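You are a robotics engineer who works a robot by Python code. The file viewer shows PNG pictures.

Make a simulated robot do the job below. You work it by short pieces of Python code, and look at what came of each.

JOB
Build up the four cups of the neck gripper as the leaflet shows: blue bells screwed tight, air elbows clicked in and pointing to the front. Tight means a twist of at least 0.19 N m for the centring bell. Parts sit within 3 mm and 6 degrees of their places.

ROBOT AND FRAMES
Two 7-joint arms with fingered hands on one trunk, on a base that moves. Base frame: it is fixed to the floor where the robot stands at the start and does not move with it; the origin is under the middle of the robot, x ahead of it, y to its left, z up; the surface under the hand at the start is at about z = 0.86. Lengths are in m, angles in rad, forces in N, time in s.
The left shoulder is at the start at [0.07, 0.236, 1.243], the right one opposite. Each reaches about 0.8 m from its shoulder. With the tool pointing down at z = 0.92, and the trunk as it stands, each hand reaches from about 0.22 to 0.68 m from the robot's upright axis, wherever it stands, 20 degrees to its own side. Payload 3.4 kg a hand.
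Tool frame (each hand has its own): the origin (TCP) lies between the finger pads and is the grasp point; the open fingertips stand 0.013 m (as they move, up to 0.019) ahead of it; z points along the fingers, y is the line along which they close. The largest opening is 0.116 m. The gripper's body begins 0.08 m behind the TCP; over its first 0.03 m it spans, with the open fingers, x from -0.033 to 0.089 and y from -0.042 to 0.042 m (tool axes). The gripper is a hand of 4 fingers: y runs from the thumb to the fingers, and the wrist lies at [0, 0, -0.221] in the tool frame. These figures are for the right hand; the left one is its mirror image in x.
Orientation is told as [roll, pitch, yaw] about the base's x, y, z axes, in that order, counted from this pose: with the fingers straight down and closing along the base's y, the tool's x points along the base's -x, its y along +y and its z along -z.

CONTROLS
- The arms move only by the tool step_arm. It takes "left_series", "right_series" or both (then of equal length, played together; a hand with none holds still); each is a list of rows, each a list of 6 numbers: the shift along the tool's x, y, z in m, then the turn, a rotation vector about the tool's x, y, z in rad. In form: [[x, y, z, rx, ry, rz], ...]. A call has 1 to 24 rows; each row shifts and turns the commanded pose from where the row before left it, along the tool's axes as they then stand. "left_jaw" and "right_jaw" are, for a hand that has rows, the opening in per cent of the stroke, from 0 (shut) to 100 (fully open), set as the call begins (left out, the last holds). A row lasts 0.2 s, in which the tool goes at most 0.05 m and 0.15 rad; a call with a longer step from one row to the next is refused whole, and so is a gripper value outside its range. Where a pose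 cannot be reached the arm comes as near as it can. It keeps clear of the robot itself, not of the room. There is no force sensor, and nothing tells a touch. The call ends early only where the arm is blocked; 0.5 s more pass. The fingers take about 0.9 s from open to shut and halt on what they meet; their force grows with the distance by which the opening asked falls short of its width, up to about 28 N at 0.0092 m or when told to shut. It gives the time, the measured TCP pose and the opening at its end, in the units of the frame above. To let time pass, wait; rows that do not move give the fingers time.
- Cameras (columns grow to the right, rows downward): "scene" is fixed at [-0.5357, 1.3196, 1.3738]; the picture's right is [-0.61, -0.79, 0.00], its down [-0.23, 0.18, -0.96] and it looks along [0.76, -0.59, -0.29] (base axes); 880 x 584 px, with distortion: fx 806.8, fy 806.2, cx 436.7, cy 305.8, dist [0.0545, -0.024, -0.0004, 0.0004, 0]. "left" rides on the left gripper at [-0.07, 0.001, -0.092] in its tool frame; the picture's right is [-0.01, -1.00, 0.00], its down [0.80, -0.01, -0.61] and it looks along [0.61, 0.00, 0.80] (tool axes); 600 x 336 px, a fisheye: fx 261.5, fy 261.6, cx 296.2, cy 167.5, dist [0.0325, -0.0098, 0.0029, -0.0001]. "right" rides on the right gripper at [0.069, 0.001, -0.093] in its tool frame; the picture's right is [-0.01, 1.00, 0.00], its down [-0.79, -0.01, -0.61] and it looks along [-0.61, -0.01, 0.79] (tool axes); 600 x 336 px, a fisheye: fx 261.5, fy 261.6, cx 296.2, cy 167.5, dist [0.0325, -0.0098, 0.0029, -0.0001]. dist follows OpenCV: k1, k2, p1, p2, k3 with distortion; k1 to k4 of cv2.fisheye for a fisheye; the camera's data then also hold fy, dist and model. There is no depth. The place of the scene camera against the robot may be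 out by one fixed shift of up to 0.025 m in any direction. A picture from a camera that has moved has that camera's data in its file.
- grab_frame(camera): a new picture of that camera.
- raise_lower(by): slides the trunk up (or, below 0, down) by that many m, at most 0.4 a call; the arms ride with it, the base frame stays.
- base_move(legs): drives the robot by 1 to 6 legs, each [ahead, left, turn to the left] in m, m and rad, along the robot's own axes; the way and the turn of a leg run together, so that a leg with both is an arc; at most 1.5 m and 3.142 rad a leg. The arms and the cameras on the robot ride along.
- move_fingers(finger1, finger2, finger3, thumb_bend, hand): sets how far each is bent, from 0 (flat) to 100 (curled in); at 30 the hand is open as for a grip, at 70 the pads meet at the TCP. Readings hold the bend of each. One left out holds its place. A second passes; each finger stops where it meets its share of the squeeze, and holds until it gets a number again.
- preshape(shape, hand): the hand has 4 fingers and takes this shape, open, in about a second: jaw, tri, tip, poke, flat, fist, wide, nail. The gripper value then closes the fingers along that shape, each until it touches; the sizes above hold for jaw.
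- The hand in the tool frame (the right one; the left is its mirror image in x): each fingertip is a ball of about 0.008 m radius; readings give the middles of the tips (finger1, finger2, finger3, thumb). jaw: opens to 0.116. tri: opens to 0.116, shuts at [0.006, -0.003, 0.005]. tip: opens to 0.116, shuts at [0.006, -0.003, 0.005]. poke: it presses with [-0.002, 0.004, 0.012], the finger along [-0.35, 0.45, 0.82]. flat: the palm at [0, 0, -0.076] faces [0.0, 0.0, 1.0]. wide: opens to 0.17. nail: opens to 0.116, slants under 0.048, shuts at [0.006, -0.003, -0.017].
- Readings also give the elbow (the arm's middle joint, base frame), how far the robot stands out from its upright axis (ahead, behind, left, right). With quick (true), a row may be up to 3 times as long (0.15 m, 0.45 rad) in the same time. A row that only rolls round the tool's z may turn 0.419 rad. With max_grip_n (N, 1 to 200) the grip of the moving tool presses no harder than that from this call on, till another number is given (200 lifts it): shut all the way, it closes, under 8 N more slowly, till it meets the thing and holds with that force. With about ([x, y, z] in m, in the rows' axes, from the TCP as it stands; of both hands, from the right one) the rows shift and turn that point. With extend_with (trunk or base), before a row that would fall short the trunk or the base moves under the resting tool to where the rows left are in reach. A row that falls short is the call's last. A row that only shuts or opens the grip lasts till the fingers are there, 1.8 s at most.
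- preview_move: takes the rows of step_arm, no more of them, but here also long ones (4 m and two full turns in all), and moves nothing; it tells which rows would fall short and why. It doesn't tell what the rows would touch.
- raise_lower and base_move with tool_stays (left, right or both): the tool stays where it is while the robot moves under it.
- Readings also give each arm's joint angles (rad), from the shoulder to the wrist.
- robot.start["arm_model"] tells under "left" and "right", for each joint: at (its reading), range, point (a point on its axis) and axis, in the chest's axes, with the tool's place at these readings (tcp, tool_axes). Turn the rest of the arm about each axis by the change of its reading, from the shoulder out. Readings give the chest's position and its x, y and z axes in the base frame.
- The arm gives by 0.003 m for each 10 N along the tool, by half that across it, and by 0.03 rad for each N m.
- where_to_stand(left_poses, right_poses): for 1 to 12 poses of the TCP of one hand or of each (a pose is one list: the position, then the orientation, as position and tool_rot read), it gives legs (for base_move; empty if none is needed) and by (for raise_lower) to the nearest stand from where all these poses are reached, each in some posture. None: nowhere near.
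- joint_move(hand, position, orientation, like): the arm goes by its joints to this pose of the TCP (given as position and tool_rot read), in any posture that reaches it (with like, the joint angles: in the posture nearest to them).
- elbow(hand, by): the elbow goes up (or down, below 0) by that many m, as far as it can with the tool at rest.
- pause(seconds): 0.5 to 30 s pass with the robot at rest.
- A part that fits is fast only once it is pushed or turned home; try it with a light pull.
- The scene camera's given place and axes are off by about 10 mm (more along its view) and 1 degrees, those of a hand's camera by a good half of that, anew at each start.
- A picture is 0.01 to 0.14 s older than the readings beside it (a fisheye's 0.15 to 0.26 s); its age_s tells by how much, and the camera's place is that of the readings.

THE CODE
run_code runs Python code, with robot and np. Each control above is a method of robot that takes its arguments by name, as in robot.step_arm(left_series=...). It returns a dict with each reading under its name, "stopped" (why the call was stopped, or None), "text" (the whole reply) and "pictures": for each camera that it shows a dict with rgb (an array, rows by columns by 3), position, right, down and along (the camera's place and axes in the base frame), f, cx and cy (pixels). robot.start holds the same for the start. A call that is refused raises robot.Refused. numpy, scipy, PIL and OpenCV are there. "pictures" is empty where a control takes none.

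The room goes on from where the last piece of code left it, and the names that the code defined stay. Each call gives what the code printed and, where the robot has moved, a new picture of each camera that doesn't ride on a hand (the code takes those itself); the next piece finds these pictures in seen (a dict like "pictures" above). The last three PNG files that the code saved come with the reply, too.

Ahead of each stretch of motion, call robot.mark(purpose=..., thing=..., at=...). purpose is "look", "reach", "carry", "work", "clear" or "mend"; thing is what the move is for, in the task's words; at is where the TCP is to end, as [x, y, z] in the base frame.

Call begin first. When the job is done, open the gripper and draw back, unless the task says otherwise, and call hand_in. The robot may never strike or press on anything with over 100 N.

Request:
begin()

```text
The code runs in /workdir/runs/start0.
clock: 0.0
left_position: [0.3226, 0.4599, 1.1402]
left_tool_rot: [-0.002, 0.001, -0.001]
left_grip_width: 0.1164
left_shape: jaw
left_bend: [30.0, 30.0, 30.0, 30.0]
left_fingertips: [[-0.0192, 0.0664, 0.0054], [0.0193, 0.0665, 0.0047], [0.0195, -0.066, 0.0047], [-0.0193, -0.0656, 0.0048]]
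left_joint angles: [-1.028, 1.382, 1.482, 2.028, -1.457, 2.012, -1.274]
left_elbow: [0.0514, 0.5083, 1.2287]
right_position: [0.408, 0.0525, 1.1329]
right_tool_rot: [-0.002, 0.002, -0.002]
right_grip_width: 0.1159
right_shape: jaw
right_bend: [30.0, 30.0, 30.0, 30.0]
right_fingertips: [[0.0186, 0.0658, 0.005], [-0.0189, 0.0664, 0.0045], [-0.0195, -0.0653, 0.0051], [0.0193, -0.0663, 0.0047]]
right_joint angles: [1.47, 0.033, -1.119, 1.534, 1.442, -2.012, -0.12]
right_elbow: [0.3416, -0.2187, 1.2269]
trunk travel left (down, up): [-0.75, 0.19]
robot x, y, heading: [0.0005, 0.0002, -0.001]
stands out: [0.448, 0.263, 0.57, 0.298]
chest position: [0.0028, 0.002, 1.243]
chest axes: [[1.0, 0.0, -0.0021], [0.0, 1.0, -0.0019], [0.0021, 0.0019, 1.0]]
at 0 s; pictures: scene
```

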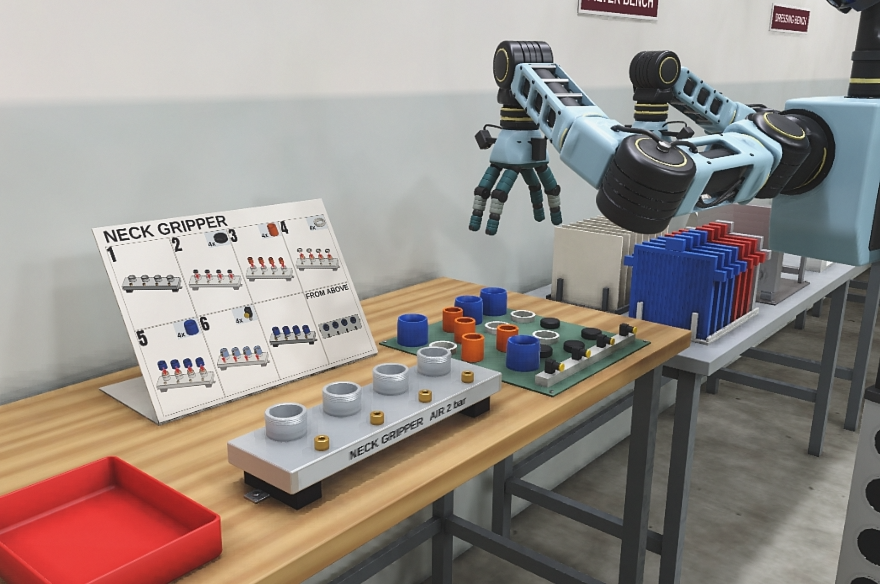

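```python
from PIL import Image
import cv2
print(robot.start.keys())
def save(p,name,scale=1,crop=None):
    im=Image.fromarray(p['rgb'])
    if crop: im=im.crop(crop)
    if scale!=1: im=im.resize((int(im.width*scale),int(im.height*scale)),Image.LANCZOS)
    im.save(name)
P0={}
for c in ['scene','left','right']:
    r=robot.grab_frame(camera=c)
    P0[c]=r['pictures'][c]
    print({k:v for k,v in P0[c].items() if k!='rgb'})
save(P0['left'],'l.png',2); save(P0['right'],'r.png',2); save(P0['scene'],'s.png',4,(80,190,390,430))
print(robot.start['arm_model'])
```

```text
dict_keys(['stopped', 'text', 'clock', 'left_position', 'left_tool_rot', 'left_grip_width', 'left_shape', 'left_bend', 'left_fingertips', 'left_joint angles', 'left_elbow', 'right_position', 'right_tool_rot', 'right_grip_width', 'right_shape', 'right_bend', 'right_fingertips', 'right_joint angles', 'right_elbow', 'trunk travel left (down, up)', 'robot x, y, heading', 'stands out', 'chest position', 'chest axes', 'pictures', 'arm_model'])
{'position': array([-0.5357,  1.3196,  1.3738]), 'right': array([-0.613 , -0.7901,  0.    ]), 'down': array([-0.2304,  0.1788, -0.9565]), 'along': array([ 0.7557, -0.5864, -0.2916]), 'f': 806.8, 'cx': 436.7, 'cy': 305.8, 'fy': 806.2, 'dist': array([ 0.0545, -0.024 , -0.0004,  0.0004,  0.    ]), 'model': 'radial', 'age_s': 0.067}
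{'position': array([0.3927, 0.4602, 1.2314]), 'right': array([ 0.0095, -1.    ,  0.0017]), 'down': array([-0.7946, -0.0066,  0.6071]), 'along': array([-0.6071, -0.0071, -0.7946]), 'f': 261.5, 'cx': 296.2, 'cy': 167.5, 'fy': 261.6, 'dist': array([ 0.0325, -0.0098,  0.0029, -0.0001]), 'model': 'fisheye', 'age_s': 0.237}
{'position': array([0.3398, 0.0559, 1.2251]), 'right': array([ 0.0102,  1.    , -0.0019]), 'down': array([ 0.7957, -0.007 ,  0.6056]), 'along': array([ 0.6056, -0.0077, -0.7957]), 'f': 261.5, 'cx': 296.2, 'cy': 167.5, 'fy': 261.6, 'dist': array([ 0.0325, -0.0098,  0.0029, -0.0001]), 'model': 'fisheye', 'age_s': 0.211}
{'left': {'at': [-1.02782, 1.3816, 1.48266, 2.02807, -1.45787, 2.01306, -1.27339], 'range': [[-1.15192, 2.96706], [-0.40143, 2.56563], [-2.56563, 2.56563], [0.03491, 2.51327], [-2.86234, 2.86234], [-2.00713, 2.00713], [-3.00197, 3.00197]], 'point': [[0.0674, 0.1669, 0.0005], [0.0674, 0.2338, 0.0007], [0.0542, 0.3144, -0.0072], [0.0487, 0.5078, -0.0131], [0.1395, 0.5096, 0.0317], [0.3175, 0.4546, 0.1205], [0.3177, 0.4547, 0.0655]], 'axis': [[0.0, -1.0, -0.0019], [0.5185, 0.0016, -0.8551], [0.1608, -0.9823, 0.0957], [0.4425, -0.0149, -0.8966], [-0.8626, 0.2663, -0.4301], [0.2935, 0.956, 0.0032], [-0.0033, -0.0024, 1.0]], 'slides': [False, False, False, False, False, False, False], 'tcp': [0.3182, 0.4551, -0.101], 'tool_axes': [[-1.0, 0.0005, -0.0033], [0.0005, 1.0, 0.0024], [0.0033, 0.0024, -1.0]]}, 'right': {'at': [1.47009, 0.03246, -1.11928, 1.53449, 1.44147, -2.01167, -0.12043], 'range': [[-1.15192, 2.96706], [-0.40143, 2.56563], [-2.56563, 2.56563], [0.03491, 2.51327], [-2.86234, 2.86234], [-2.00713, 2.00713], [-3.00197, 3.00197]], 'point': [[0.0674, -0.1715, -0.0001], [0.0674, -0.2384, -0.0002], [0.149, -0.2411, -0.0083], [0.3415, -0.2215,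 -0.0147], [0.3804, -0.1363, 0.0237], [0.4027, 0.0488, 0.1123], [0.4029, 0.0489, 0.0573]], 'axis': [[0.0, -1.0, -0.0019], [-0.0984, 0.0019, -0.9951], [0.9946, -0.0323, -0.0984], [0.0744, -0.4378, 0.896], [0.1081, 0.8967, 0.4291], [0.9927, -0.1209, 0.0025], [0.0028, 0.0024, -1.0]], 'slides': [False, False, False, False, False, False, False], 'tcp': [0.4033, 0.0493, -0.1091], 'tool_axes': [[-1.0, 0.0007, -0.0028], [0.0007, 1.0, 0.0024], [0.0028, 0.0024, -1.0]]}}
at 0 s; pictures: l.png, r.png, s.png
```

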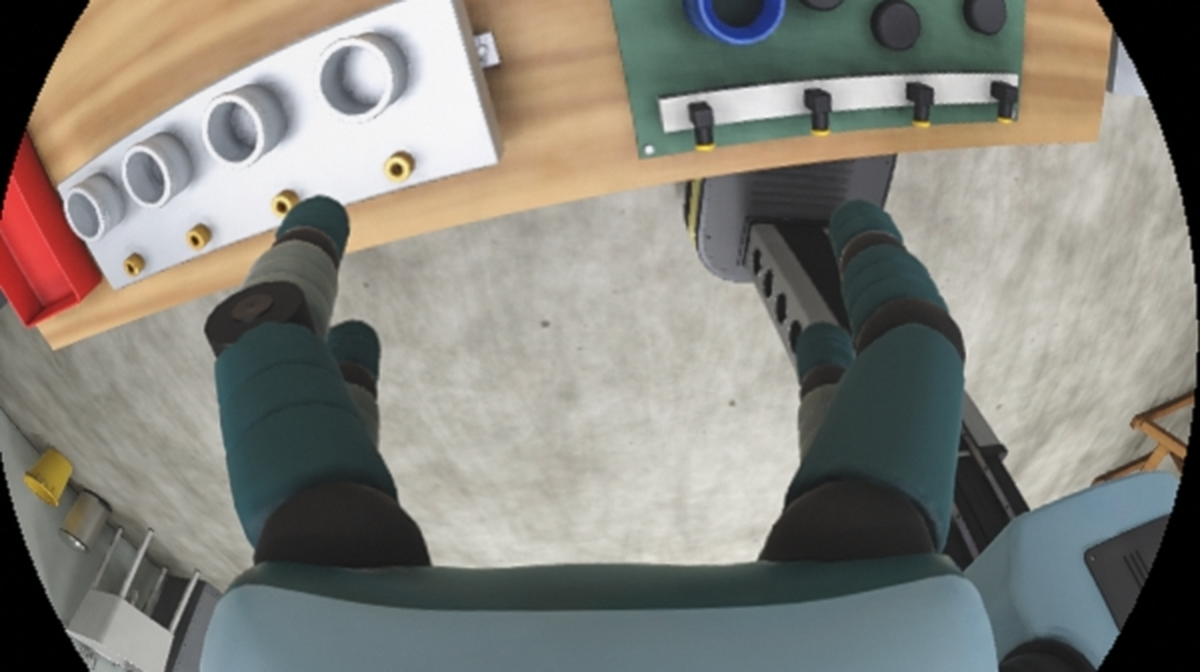

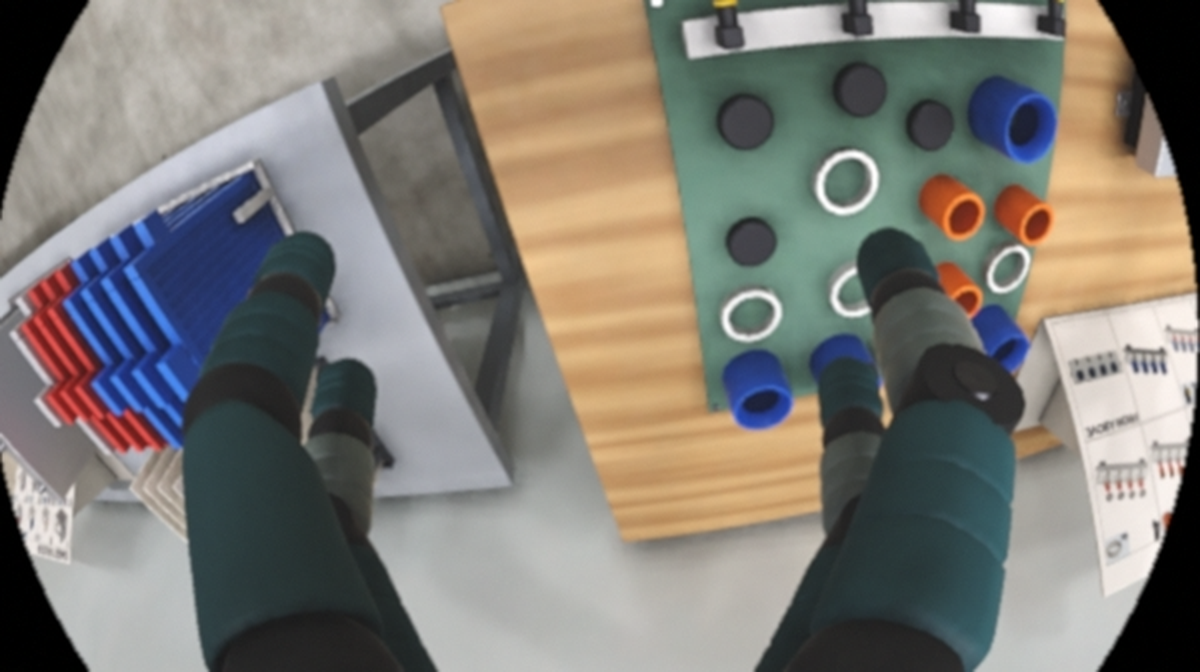

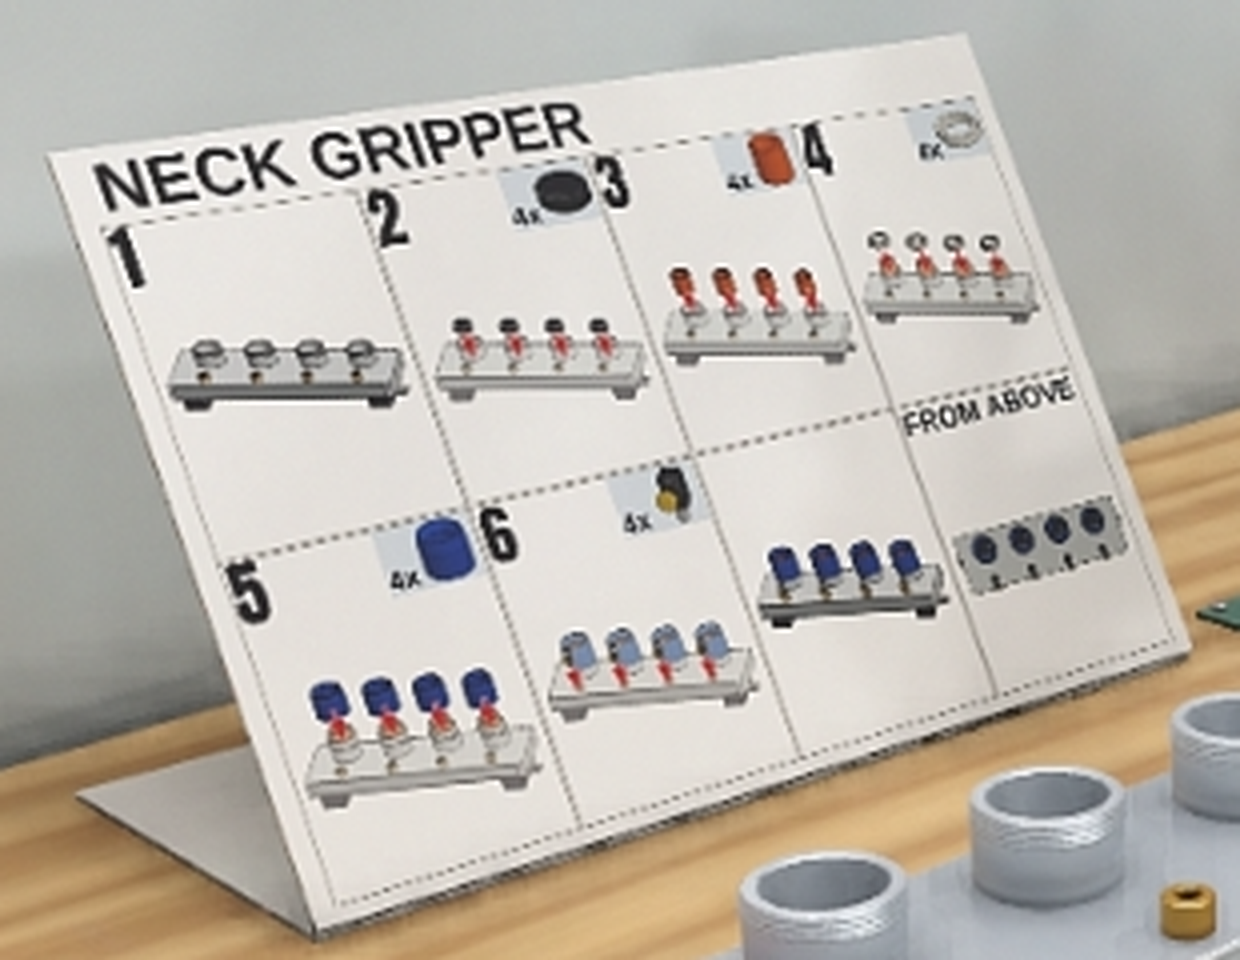

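```python
def grab(c,n=1):
    ps=[robot.grab_frame(camera=c)['pictures'][c] for i in range(n)]
    p=dict(ps[-1]); p['rgb']=np.mean([q['rgb'].astype(float) for q in ps],0).round().astype(np.uint8)
    return p
S0=grab('scene',10); L0=grab('left',8); R0=grab('right',8)
save(S0,'s1.png',5,(370,270,660,410))
save(S0,'s2.png',5,(220,330,510,520))
save(S0,'s3.png',8,(200,205,370,350))
def ray(p,u,v):
    K=np.array([[p['f'],0,p['cx']],[0,p['fy'],p['cy']],[0,0,1.]])
    pt=np.array([[[u,v]]],float)
    if p['model']=='fisheye':
        xd=(u-p['cx'])/p['f']; yd=(v-p['cy'])/p['fy']; td=np.hypot(xd,yd); th=td; k=p['dist']
        for i in range(20):
            f=th*(1+k[0]*th**2+k[1]*th**4+k[2]*th**6+k[3]*th**8)-td
            th-=f/(1+3*k[0]*th**2+5*k[1]*th**4+7*k[2]*th**6+9*k[3]*th**8)
        s=np.sin(th)/max(td,1e-9); d=np.array([xd*s,yd*s,np.cos(th)])
    else:
        x,y=cv2.undistortPoints(pt,K,np.array(p['dist']))[0,0]; d=np.array([x,y,1.])
    d=d[0]*p['right']+d[1]*p['down']+d[2]*p['along']
    return d/np.linalg.norm(d)
def onz(p,u,v,z):
    d=ray(p,u,v); return p['position']+d*(z-p['position'][2])/d[2]
def proj(p,X):
    X=np.atleast_2d(np.array(X,float))-p['position']
    c=np.stack([X@p['right'],X@p['down'],X@p['along']],1); k=p['dist']
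    if p['model']=='fisheye':
        r=np.hypot(c[:,0],c[:,1]); th=np.arctan2(r,c[:,2]); td=th*(1+k[0]*th**2+k[1]*th**4+k[2]*th**6+k[3]*th**8)
        x=c[:,0]*td/np.maximum(r,1e-12); y=c[:,1]*td/np.maximum(r,1e-12)
    else:
        a=c[:,0]/c[:,2]; b=c[:,1]/c[:,2]; r2=a*a+b*b; g=1+k[0]*r2+k[1]*r2**2+k[4]*r2**3
        x=a*g+2*k[2]*a*b+k[3]*(r2+2*a*a); y=b*g+k[2]*(r2+2*b*b)+2*k[3]*a*b
    return np.stack([x*p['f']+p['cx'],y*p['fy']+p['cy']],1)
def tri(obs):
    A=np.zeros((3,3)); b=np.zeros(3)
    for p,u,v in obs:
        d=ray(p,u,v); M=np.eye(3)-np.outer(d,d); A+=M; b+=M@p['position']
    X=np.linalg.solve(A,b)
    return X,[np.round(proj(p,X)[0]-[u,v],1) for p,u,v in obs]
```

```text
at 0 s; pictures: s1.png, s2.png, s3.png
```

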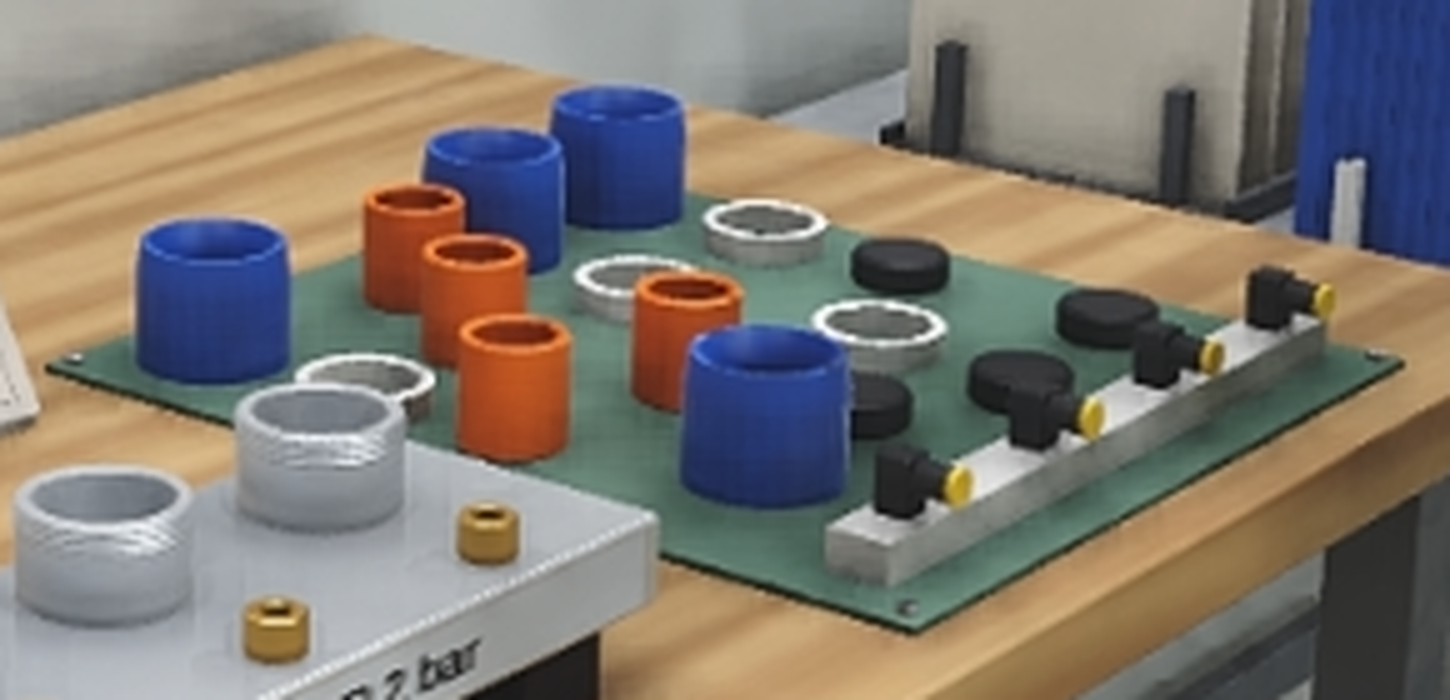

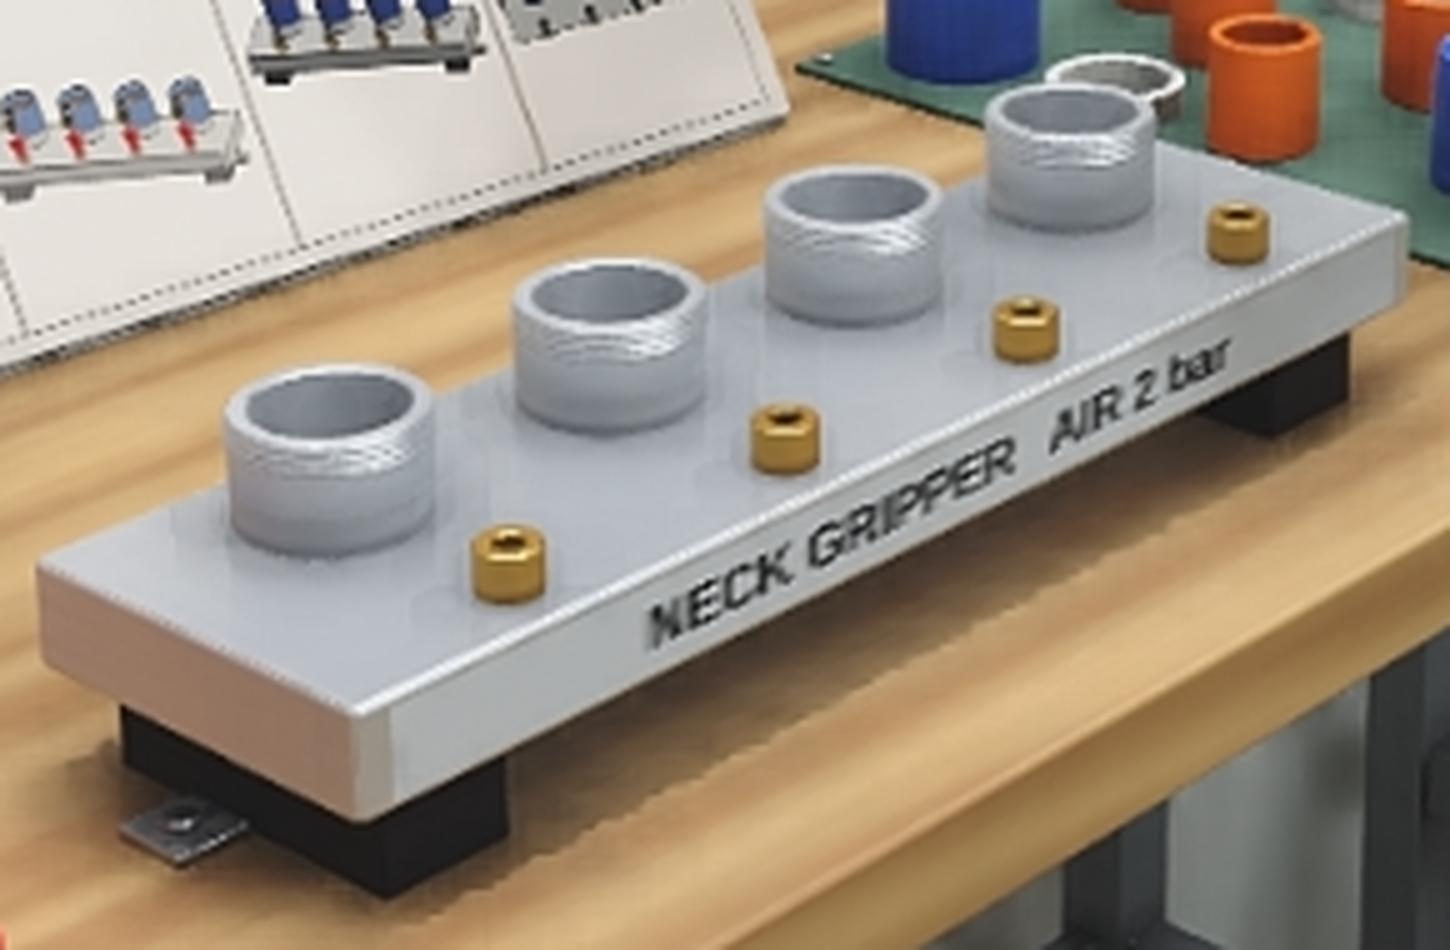

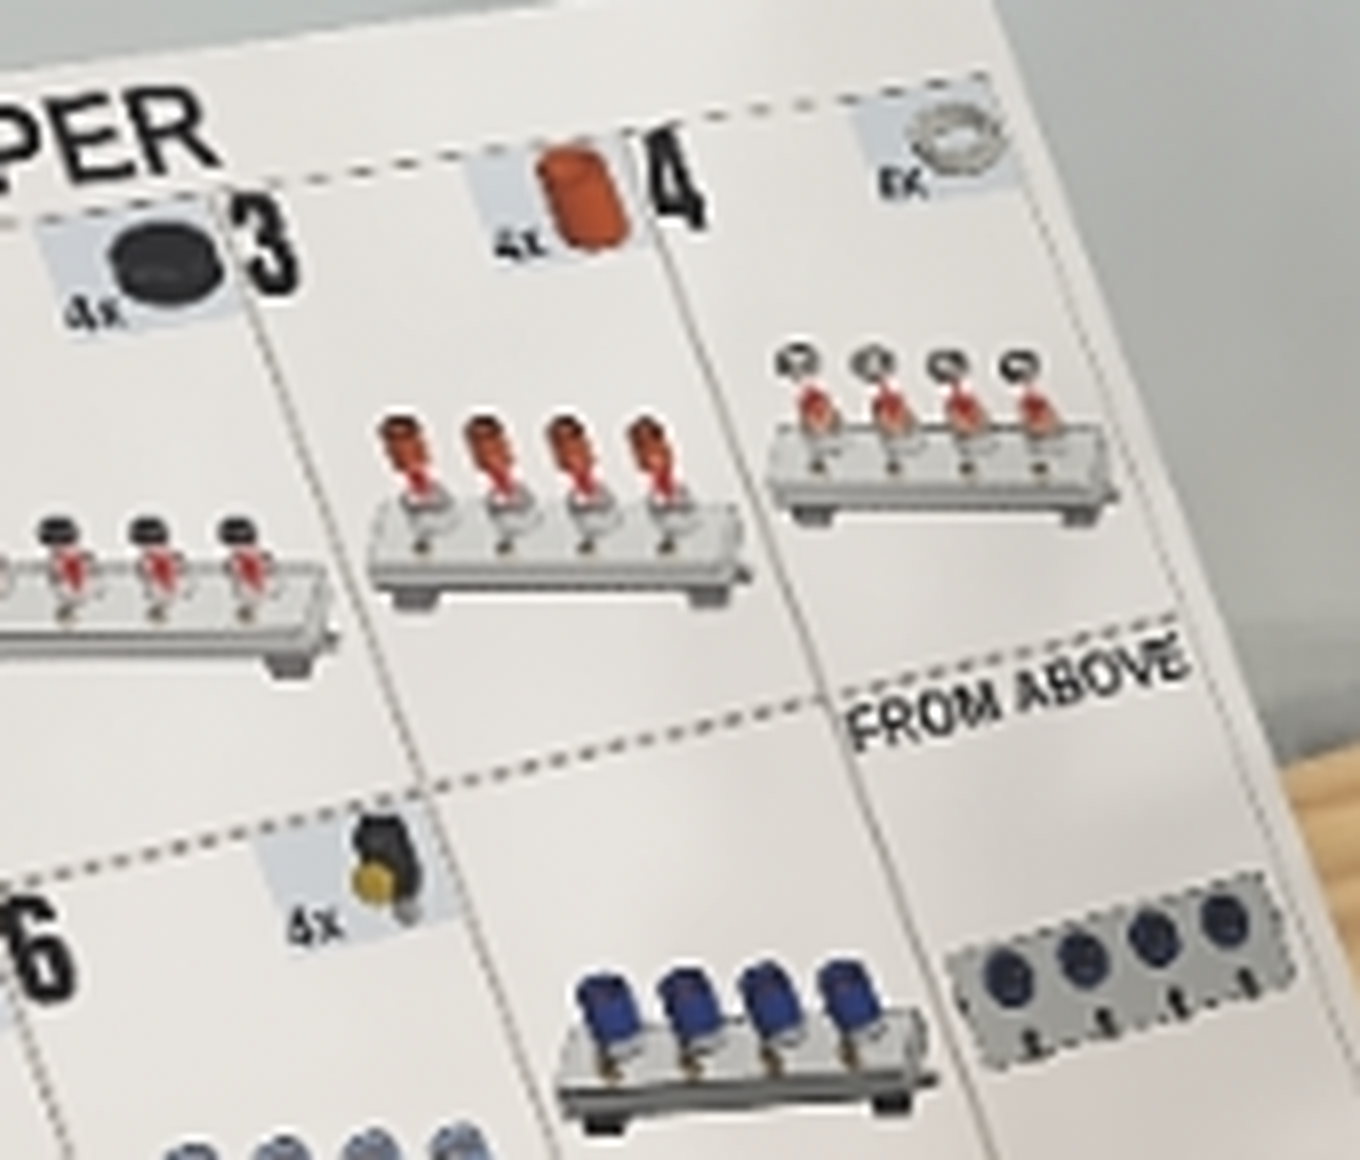

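```python
save(L0,'l1.png',5,(20,0,300,170))
save(L0,'l2.png',5,(300,0,580,100))
save(R0,'r1.png',5,(310,0,600,230))
```

```text
at 0 s; pictures: l1.png, l2.png, r1.png
```

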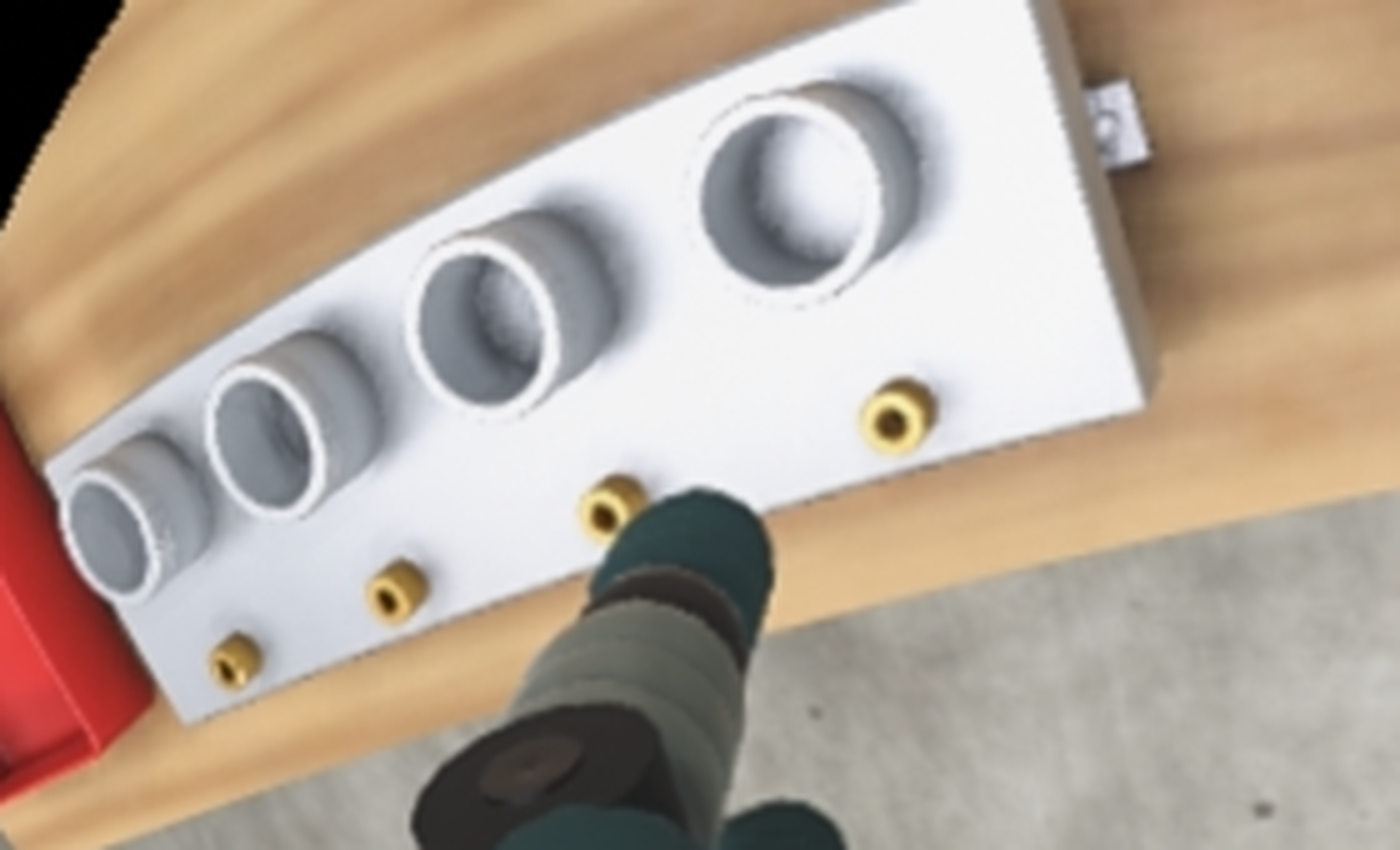

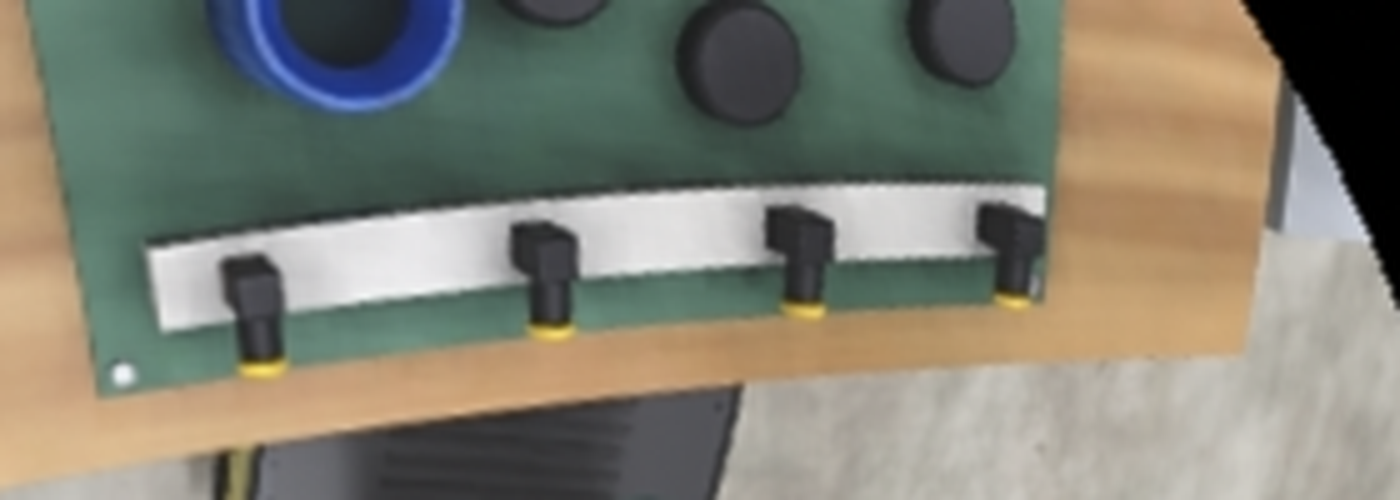

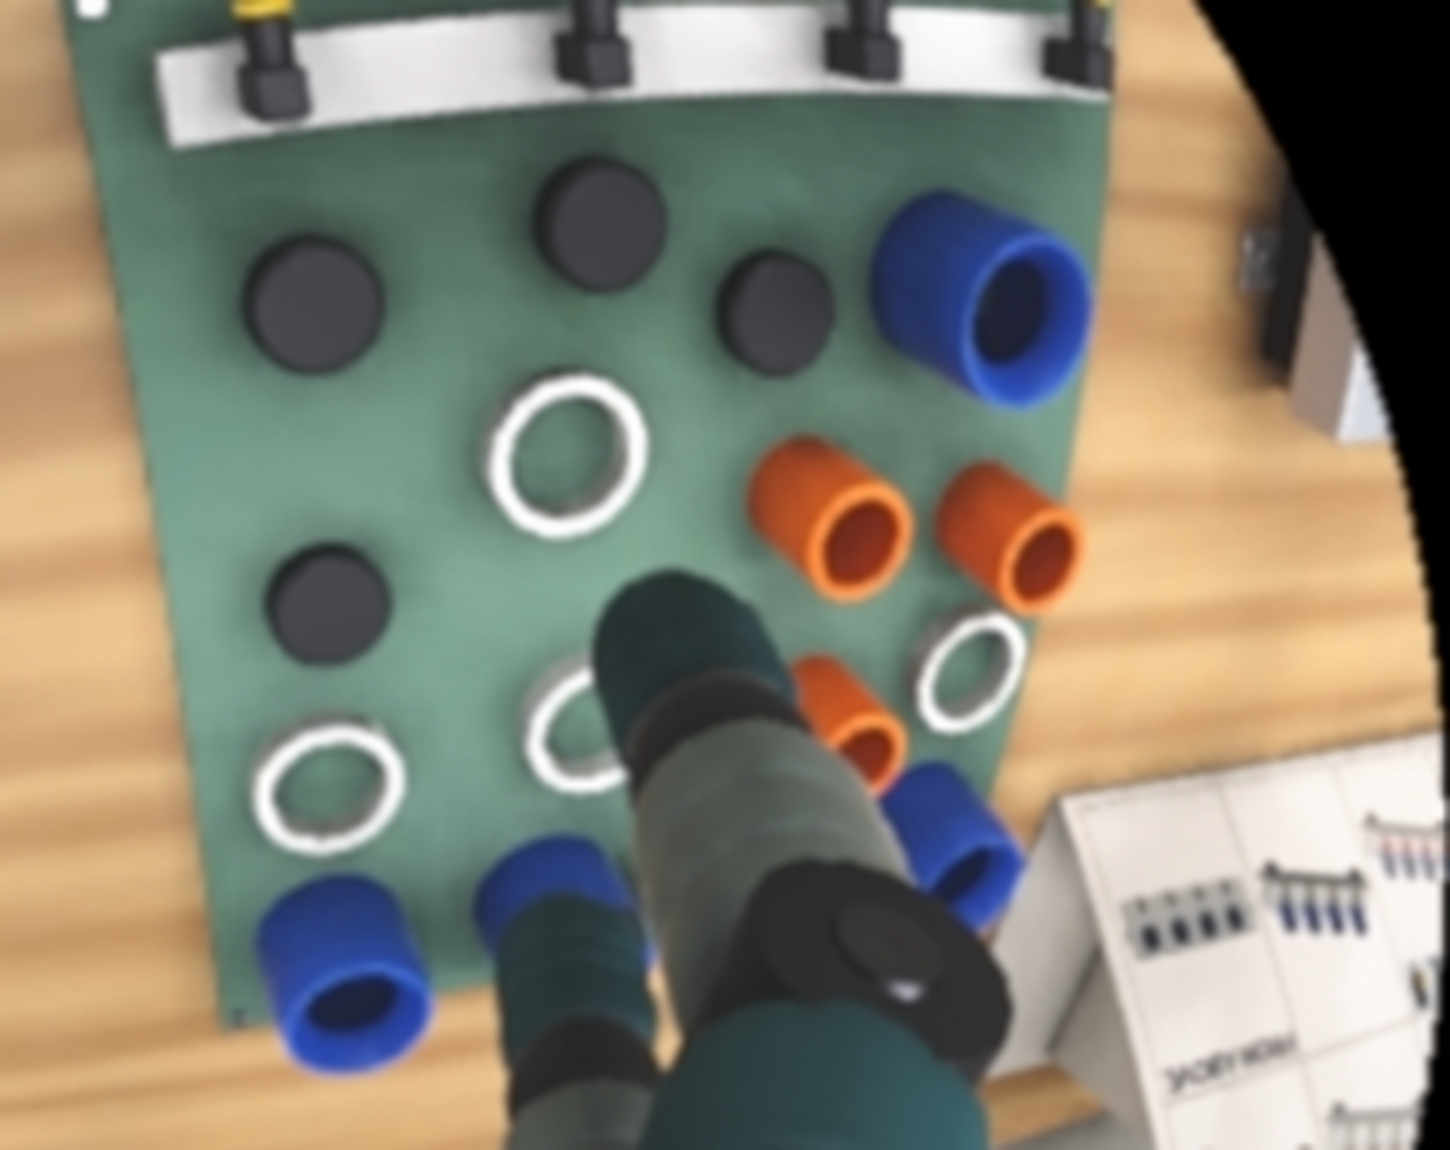

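```python
def cv(x0,y0,s): return lambda X,Y:(x0+(X+.5)/s-.5,y0+(Y+.5)/s-.5)
s1=cv(370,270,5); s2=cv(220,330,5); l1=cv(20,0,5); l2=cv(300,0,5); r1=cv(310,0,5)
np.set_printoptions(precision=4,suppress=True,linewidth=150)
print('ports')
for a,b in zip([(509,541),(786,415),(1027,306),(1239,212)],[(227,670),(387,601),(605,517),(892,424)]):
    print(tri([(S0,*s2(*a)),(L0,*l1(*b))]))
print('cups')
for a,b in zip([(330,405),(610,293),(853,198),(1070,112)],[(108,535),(262,441),(480,324),(785,199)]):
    print(tri([(S0,*s2(*a)),(L0,*l1(*b))]))
print('screw',tri([(S0,*s1(907,606)),(L0,*l2(122,374))]))
print('screw',tri([(S0,*s1(1375,355)),(R0,*r1(92,3))]))
print('discs')
print(tri([(S0,*s1(1107,305)),(R0,*r1(314,307)),(L0,*l2(968,30))]))
print(tri([(S0,*s1(1020,369)),(R0,*r1(604,226)),(L0,*l2(745,65))]))
print(tri([(R0,*r1(314,307)),(L0,*l2(968,30))]))
print(tri([(R0,*r1(604,226)),(L0,*l2(745,65))]))
print(tri([(S0,*s1(900,254)),(R0,*r1(329,608))]))
print('rings')
for a,b in [((766,218),(329,789)),((880,322),(567,456)),((365,378),(971,672))]:
    print(tri([(S0,*s1(*a)),(R0,*r1(*b))]))
print('sleeves')
for a,b in [((688,288),(860,541)),((515,333),(1043,559)),((475,250),(863,758))]:
    print(tri([(S0,*s1(*a)),(R0,*r1(*b))]))
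print('bells')
for a,b in [((766,350),(1028,318)),((618,102),(353,1015)),((213,241),(965,885))]:
    print(tri([(S0,*s1(*a)),(R0,*r1(*b))]))
print('elbows')
for a,b,c in [((900,455),(256,295),(1092,68)),((1033,390),(553,258),(872,66)),((1159,327),(810,238),(600,68)),((1270,272),(1022,238),(275,100))]:
    print(tri([(S0,*s1(*a)),(L0,*l2(*b)),(R0,*r1(*c))]), tri([(L0,*l2(*b)),(R0,*r1(*c))]))
```

```text
ports
(array([0.238 , 0.8764, 0.9296]), [array([12.3,  6.8]), array([-8.4, -2.3])])
(array([0.2597, 0.7809, 0.93  ]), [array([12.1,  5. ]), array([-9.4, -3.7])])
(array([0.2815, 0.6855, 0.9309]), [array([11.8,  3. ]), array([-10.3,  -5.4])])
(array([0.3022, 0.592 , 0.9324]), [array([10.9,  1. ]), array([-10.5,  -7.1])])
cups
(array([0.3003, 0.8923, 0.9458]), [array([10.7,  7.8]), array([-8.6, -1.7])])
(array([0.3217, 0.7969, 0.9454]), [array([10.9,  6.4]), array([-9.9, -3.1])])
(array([0.3435, 0.7016, 0.9447]), [array([11. ,  4.7]), array([-11.3,  -5.1])])
(array([0.3636, 0.6065, 0.9461]), [array([11.1,  2.8]), array([-12.5,  -7.6])])
screw (array([0.2916, 0.4294, 0.8691]), [array([ 8.2, -2. ]), array([-7. , -6.4])])
screw (array([0.3588, 0.1056, 0.8595]), [array([8.6, 1.4]), array([6.8, 9.6])])
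discs
(array([0.4322, 0.1698, 0.8714]), [array([9.9, 2.3]), array([6.7, 5. ]), array([-0.5, -6.1])])
(array([0.4008, 0.2525, 0.8732]), [array([10.2,  1.8]), array([5.1, 5.8]), array([-2.8, -5.8])])
(array([0.4253, 0.1613, 0.8653]), [array([ 0.2, -1.2]), array([ 0.4, -1. ])])
(array([0.3936, 0.2444, 0.8699]), [array([ 0.1, -0.2]), array([ 0.1, -0.2])])
(array([0.5365, 0.1867, 0.865 ]), [array([5.5, 3.8]), array([3.8, 7.4])])
rings
(array([0.6063, 0.1971, 0.8647]), [array([4.3, 3.8]), array([2.8, 6. ])])
(array([0.4782, 0.2571, 0.8672]), [array([5.6, 3.8]), array([3.8, 7.3])])
(array([0.5433, 0.4604, 0.8703]), [array([3.7, 4.3]), array([2.2, 4.8])])
sleeves
(array([0.4837, 0.355 , 0.899 ]), [array([4.6, 4.2]), array([3.1, 6.4])])
(array([0.4803, 0.442 , 0.9009]), [array([4.2, 4.4]), array([2.7, 5.6])])
(array([0.5652, 0.3909, 0.8997]), [array([3.5, 4.2]), array([2.3, 5.1])])
bells
(array([0.4003, 0.3934, 0.9063]), [array([5.9, 4.5]), array([3.7, 7.4])])
(array([0.6846, 0.2123, 0.8988]), [array([3.4, 4.1]), array([2.2, 5.6])])
(array([0.6213, 0.473 , 0.905 ]), [array([2.9, 4.3]), array([1.9, 4.4])])
elbows
(array([0.3193, 0.3984, 0.9   ]), [array([11.4,  1. ]), array([-6.7, -3.8]), array([2.1, 7.1])]) (array([0.3124, 0.3896, 0.9004]), [array([-0.3,  1.8]), array([-0.6,  1.4])])
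(array([0.3383, 0.316 , 0.8984]), [array([10.4,  1.2]), array([-3.9, -5.2]), array([4.3, 6.6])]) (array([0.3311, 0.3081, 0.8961]), [array([-0.1,  0.3]), array([-0.1,  0.2])])
(array([0.3557, 0.2327, 0.8974]), [array([9.6, 2. ]), array([-0.9, -4.5]), array([6.5, 7. ])]) (array([0.3485, 0.2252, 0.8912]), [array([-0. ,  0.2]), array([-0. ,  0.2])])
(array([0.3734, 0.149 , 0.8961]), [array([9.8, 2.2]), array([ 1.2, -5.1]), array([8.7, 6. ])]) (array([0.366 , 0.14  , 0.8869]), [array([ 0.4, -0.9]), array([ 0.2, -1.2])])
at 0 s; pictures: none, as the robot has not moved
```

```python
from scipy.spatial.transform import Rotation as Ro
from scipy.optimize import least_squares
AM=robot.start['arm_model']
def fk(q,hand='left',pts=False):
    m=AM[hand]; R=np.eye(3); t=np.zeros(3); P=[]
    for i in range(7):
        a=np.array(m['axis'][i]); a=a/np.linalg.norm(a); p=np.array(m['point'][i])
        P.append(R@p+t)
        Ri=Ro.from_rotvec(a*(q[i]-m['at'][i])).as_matrix()
        t=R@(p-Ri@p)+t; R=R@Ri
    T=R@np.array(m['tcp'])+t; A=R@np.array(m['tool_axes']).T
    return (T,A,P) if pts else (T,A)
RD=np.diag([-1.,1,-1])
def rotm(rpy): return Ro.from_euler('xyz',rpy).as_matrix()@RD
print(fk(AM['left']['at']))
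print(fk([0,0,0,0.0,0,0,0],pts=True))
save(L0,'l3.png',5,(320,60,580,300))
save(S0,'s4.png',3,(330,340,880,584))
for nm,px in [('edge l',(52,349)),('edge r',(1098,141)),('edge m',(600,190))]:
    print(nm,onz(L0,px[0]/2,px[1]/2,0.86))
for px in [(443,7),(622,542)]: print(onz(R0,px[0]/2,px[1]/2,0.86))
for px in [(160,421),(378,353),(100,388)]: print('leaflet',onz(S0,*px,0.86))
```

```text
(array([ 0.3182,  0.4551, -0.101 ]), array([[-1.    ,  0.0005,  0.0033],
       [ 0.0005,  1.    ,  0.0024],
       [-0.0033,  0.0024, -1.    ]]))
(array([ 0.0689,  0.2354, -0.7978]), array([[ 0.    ,  1.    ,  0.002 ],
       [ 1.    , -0.    ,  0.0018],
       [ 0.0018,  0.002 , -1.    ]]), [array([0.0674, 0.1669, 0.0005]), array([0.0673, 0.2338, 0.0007]), array([ 0.0676,  0.2339, -0.0814]), array([ 0.0966,  0.2343, -0.2728]), array([ 0.0681,  0.2345, -0.3699]), array([ 0.0685,  0.2349, -0.5763]), array([ 0.0686,  0.2351, -0.6313])])
edge l [0.0779 1.2179 0.86  ]
edge r [ 0.3468 -0.0254  0.86  ]
edge m [0.2462 0.4525 0.86  ]
[ 0.3447 -0.0435  0.86  ]
[0.9688 0.0887 0.86  ]
leaflet [0.5845 0.9689 0.86  ]
leaflet [0.6274 0.5532 0.86  ]
leaflet [0.7689 1.0003 0.86  ]
at 0 s; pictures: l3.png, s4.png
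```

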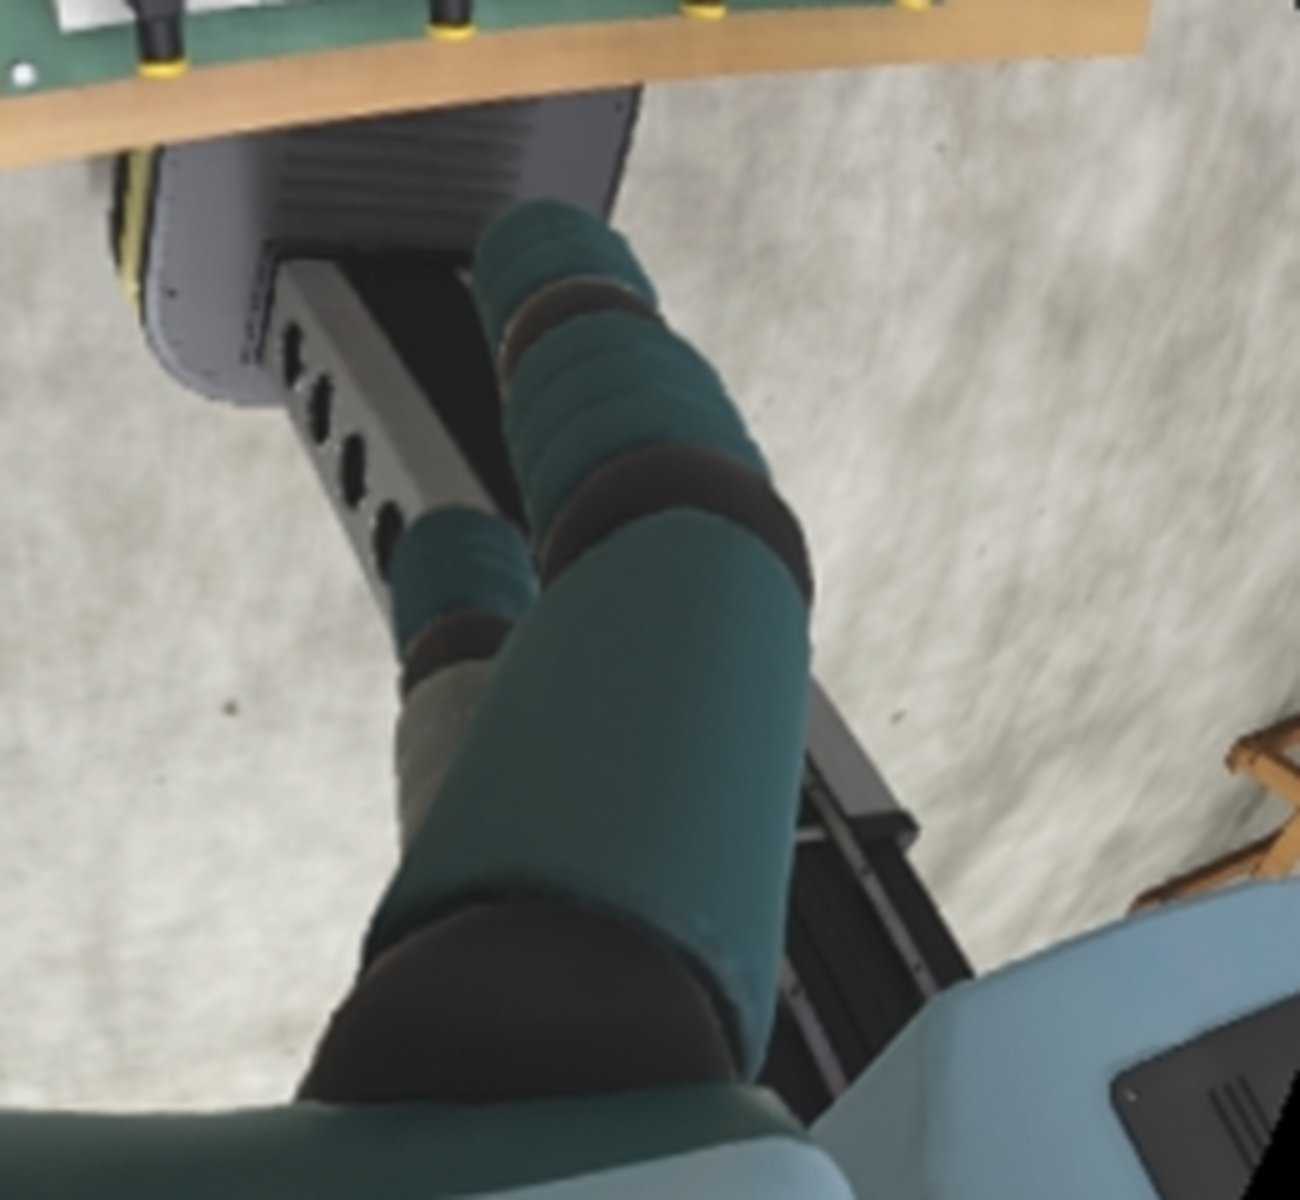

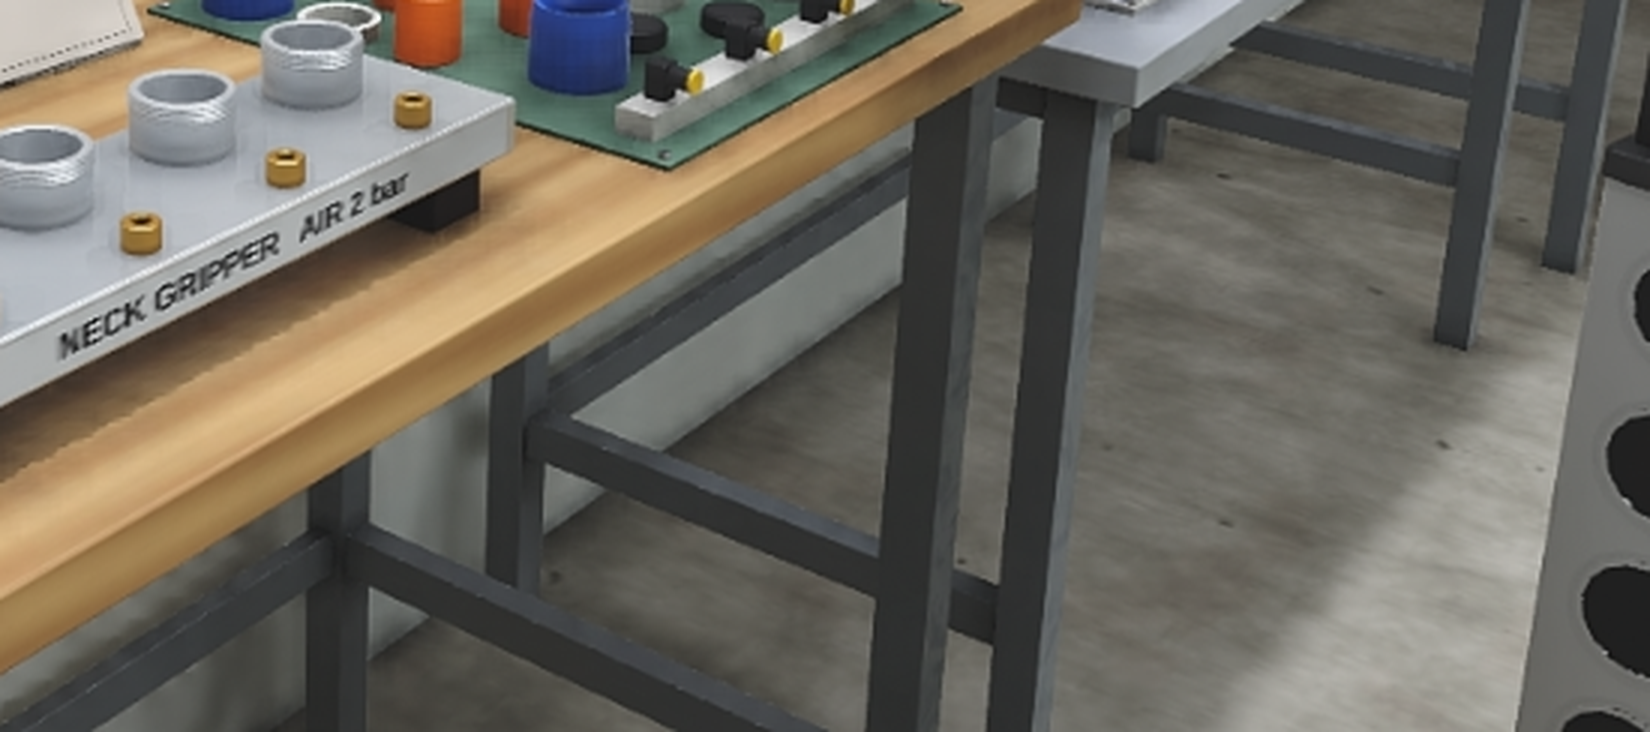

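```python
TH=np.radians(12.2); U=np.array([np.cos(TH),np.sin(TH),0]); V=np.array([-np.sin(TH),np.cos(TH),0])
def uv(X): return np.array([X@U,X@V,X[2]])
def xyz(u,v,z): return u*U+v*V+np.array([0,0,z])
parts={}
for n,px,z in [('d1',(314,307),.868),('d2',(604,226),.868),('d3',(781,316),.868),('d4',(329,608),.868),('r1',(329,789),.868),('r2',(567,456),.868),('r3',(590,728),.868),('r4',(971,672),.868),
  ('s1',(860,541),.898),('s2',(1043,559),.898),('s3',(863,758),.898),('b1',(1028,318),.905),('b2',(353,1015),.905),('b4',(965,885),.905)]:
    parts[n]=onz(R0,*r1(*px),z)
parts['s4']=onz(S0,*s1(414,199),.898)+parts['s3']-onz(S0,*s1(475,250),.898)
parts['b3']=onz(S0,*s1(493,146),.905)+parts['b2']-onz(S0,*s1(618,102),.905)
for i,px in enumerate([(256,295),(553,258),(810,238),(1022,238)]): parts['e%d'%(i+1)]=onz(L0,*l2(*px),.895)
for i,px in enumerate([(108,535),(262,441),(480,324),(785,199)]): parts['c%d'%(i+1)]=onz(L0,*l1(*px),.945)
for i,px in enumerate([(227,670),(387,601),(605,517),(892,424)]): parts['p%d'%(i+1)]=onz(L0,*l1(*px),.93)
for k,v in parts.items(): print(k,v,uv(v))
for z in (0.05,0.2): print('base',onz(L0,343,100,z),onz(L0,366,141,z),onz(L0,447,80,z))
print(onz(S0,637,580,0.4))
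```

```text
d1 [0.4264 0.1604 0.868 ] [0.4507 0.0666 0.868 ]
d2 [0.3942 0.2454 0.868 ] [0.4371 0.1566 0.868 ]
d3 [0.413  0.3135 0.868 ] [0.4699 0.2192 0.868 ]
d4 [0.5218 0.1772 0.868 ] [0.5474 0.0629 0.868 ]
r1 [0.591  0.1883 0.868 ] [0.6175 0.0592 0.868 ]
r2 [0.4663 0.2473 0.868 ] [0.5081 0.1432 0.868 ]
r3 [0.5648 0.2816 0.868 ] [0.6116 0.1558 0.868 ]
r4 [0.5344 0.4513 0.868 ] [0.6177 0.3281 0.868 ]
s1 [0.4736 0.345  0.898 ] [0.5358 0.2371 0.898 ]
s2 [0.4718 0.4328 0.898 ] [0.5526 0.3234 0.898 ]
s3 [0.5555 0.3817 0.898 ] [0.6236 0.2557 0.898 ]
b1 [0.3906 0.382  0.905 ] [0.4625 0.2908 0.905 ]
b2 [0.6634 0.2019 0.905 ] [0.6911 0.0572 0.905 ]
b4 [0.6096 0.4603 0.905 ] [0.6931 0.3211 0.905 ]
s4 [0.6212 0.3587 0.898 ] [0.683  0.2193 0.898 ]
b3 [0.6453 0.2865 0.905 ] [0.6913 0.1436 0.905 ]
e1 [0.3135 0.3882 0.895 ] [0.3885 0.3132 0.895 ]
e2 [0.3313 0.3076 0.895 ] [0.3888 0.2306 0.895 ]
e3 [0.3493 0.2279 0.895 ] [0.3895 0.1489 0.895 ]
e4 [0.3651 0.1478 0.895 ] [0.3881 0.0673 0.895 ]
c1 [0.2941 0.8701 0.945 ] [0.4713 0.7883 0.945 ]
c2 [0.3137 0.7776 0.945 ] [0.471  0.6938 0.945 ]
c3 [0.3341 0.6848 0.945 ] [0.4712 0.5988 0.945 ]
c4 [0.3526 0.5928 0.945 ] [0.4699 0.5049 0.945 ]
p1 [0.2323 0.8546 0.93  ] [0.4076 0.7862 0.93  ]
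p2 [0.2518 0.7633 0.93  ] [0.4074 0.6928 0.93  ]
p3 [0.2716 0.6713 0.93  ] [0.4073 0.5988 0.93  ]
p4 [0.2911 0.5806 0.93  ] [0.4072 0.5059 0.93  ]
base [-0.0943  0.2256  0.05  ] [-0.3267  0.0742  0.05  ] [ 0.0571 -0.3132  0.05  ]
base [-0.0325  0.2554  0.2   ] [-0.2354  0.1232  0.2   ] [ 0.0997 -0.215   0.2   ]
[0.3001 0.1772 0.4   ]
at 0 s; pictures: none, as the robot has not moved
```

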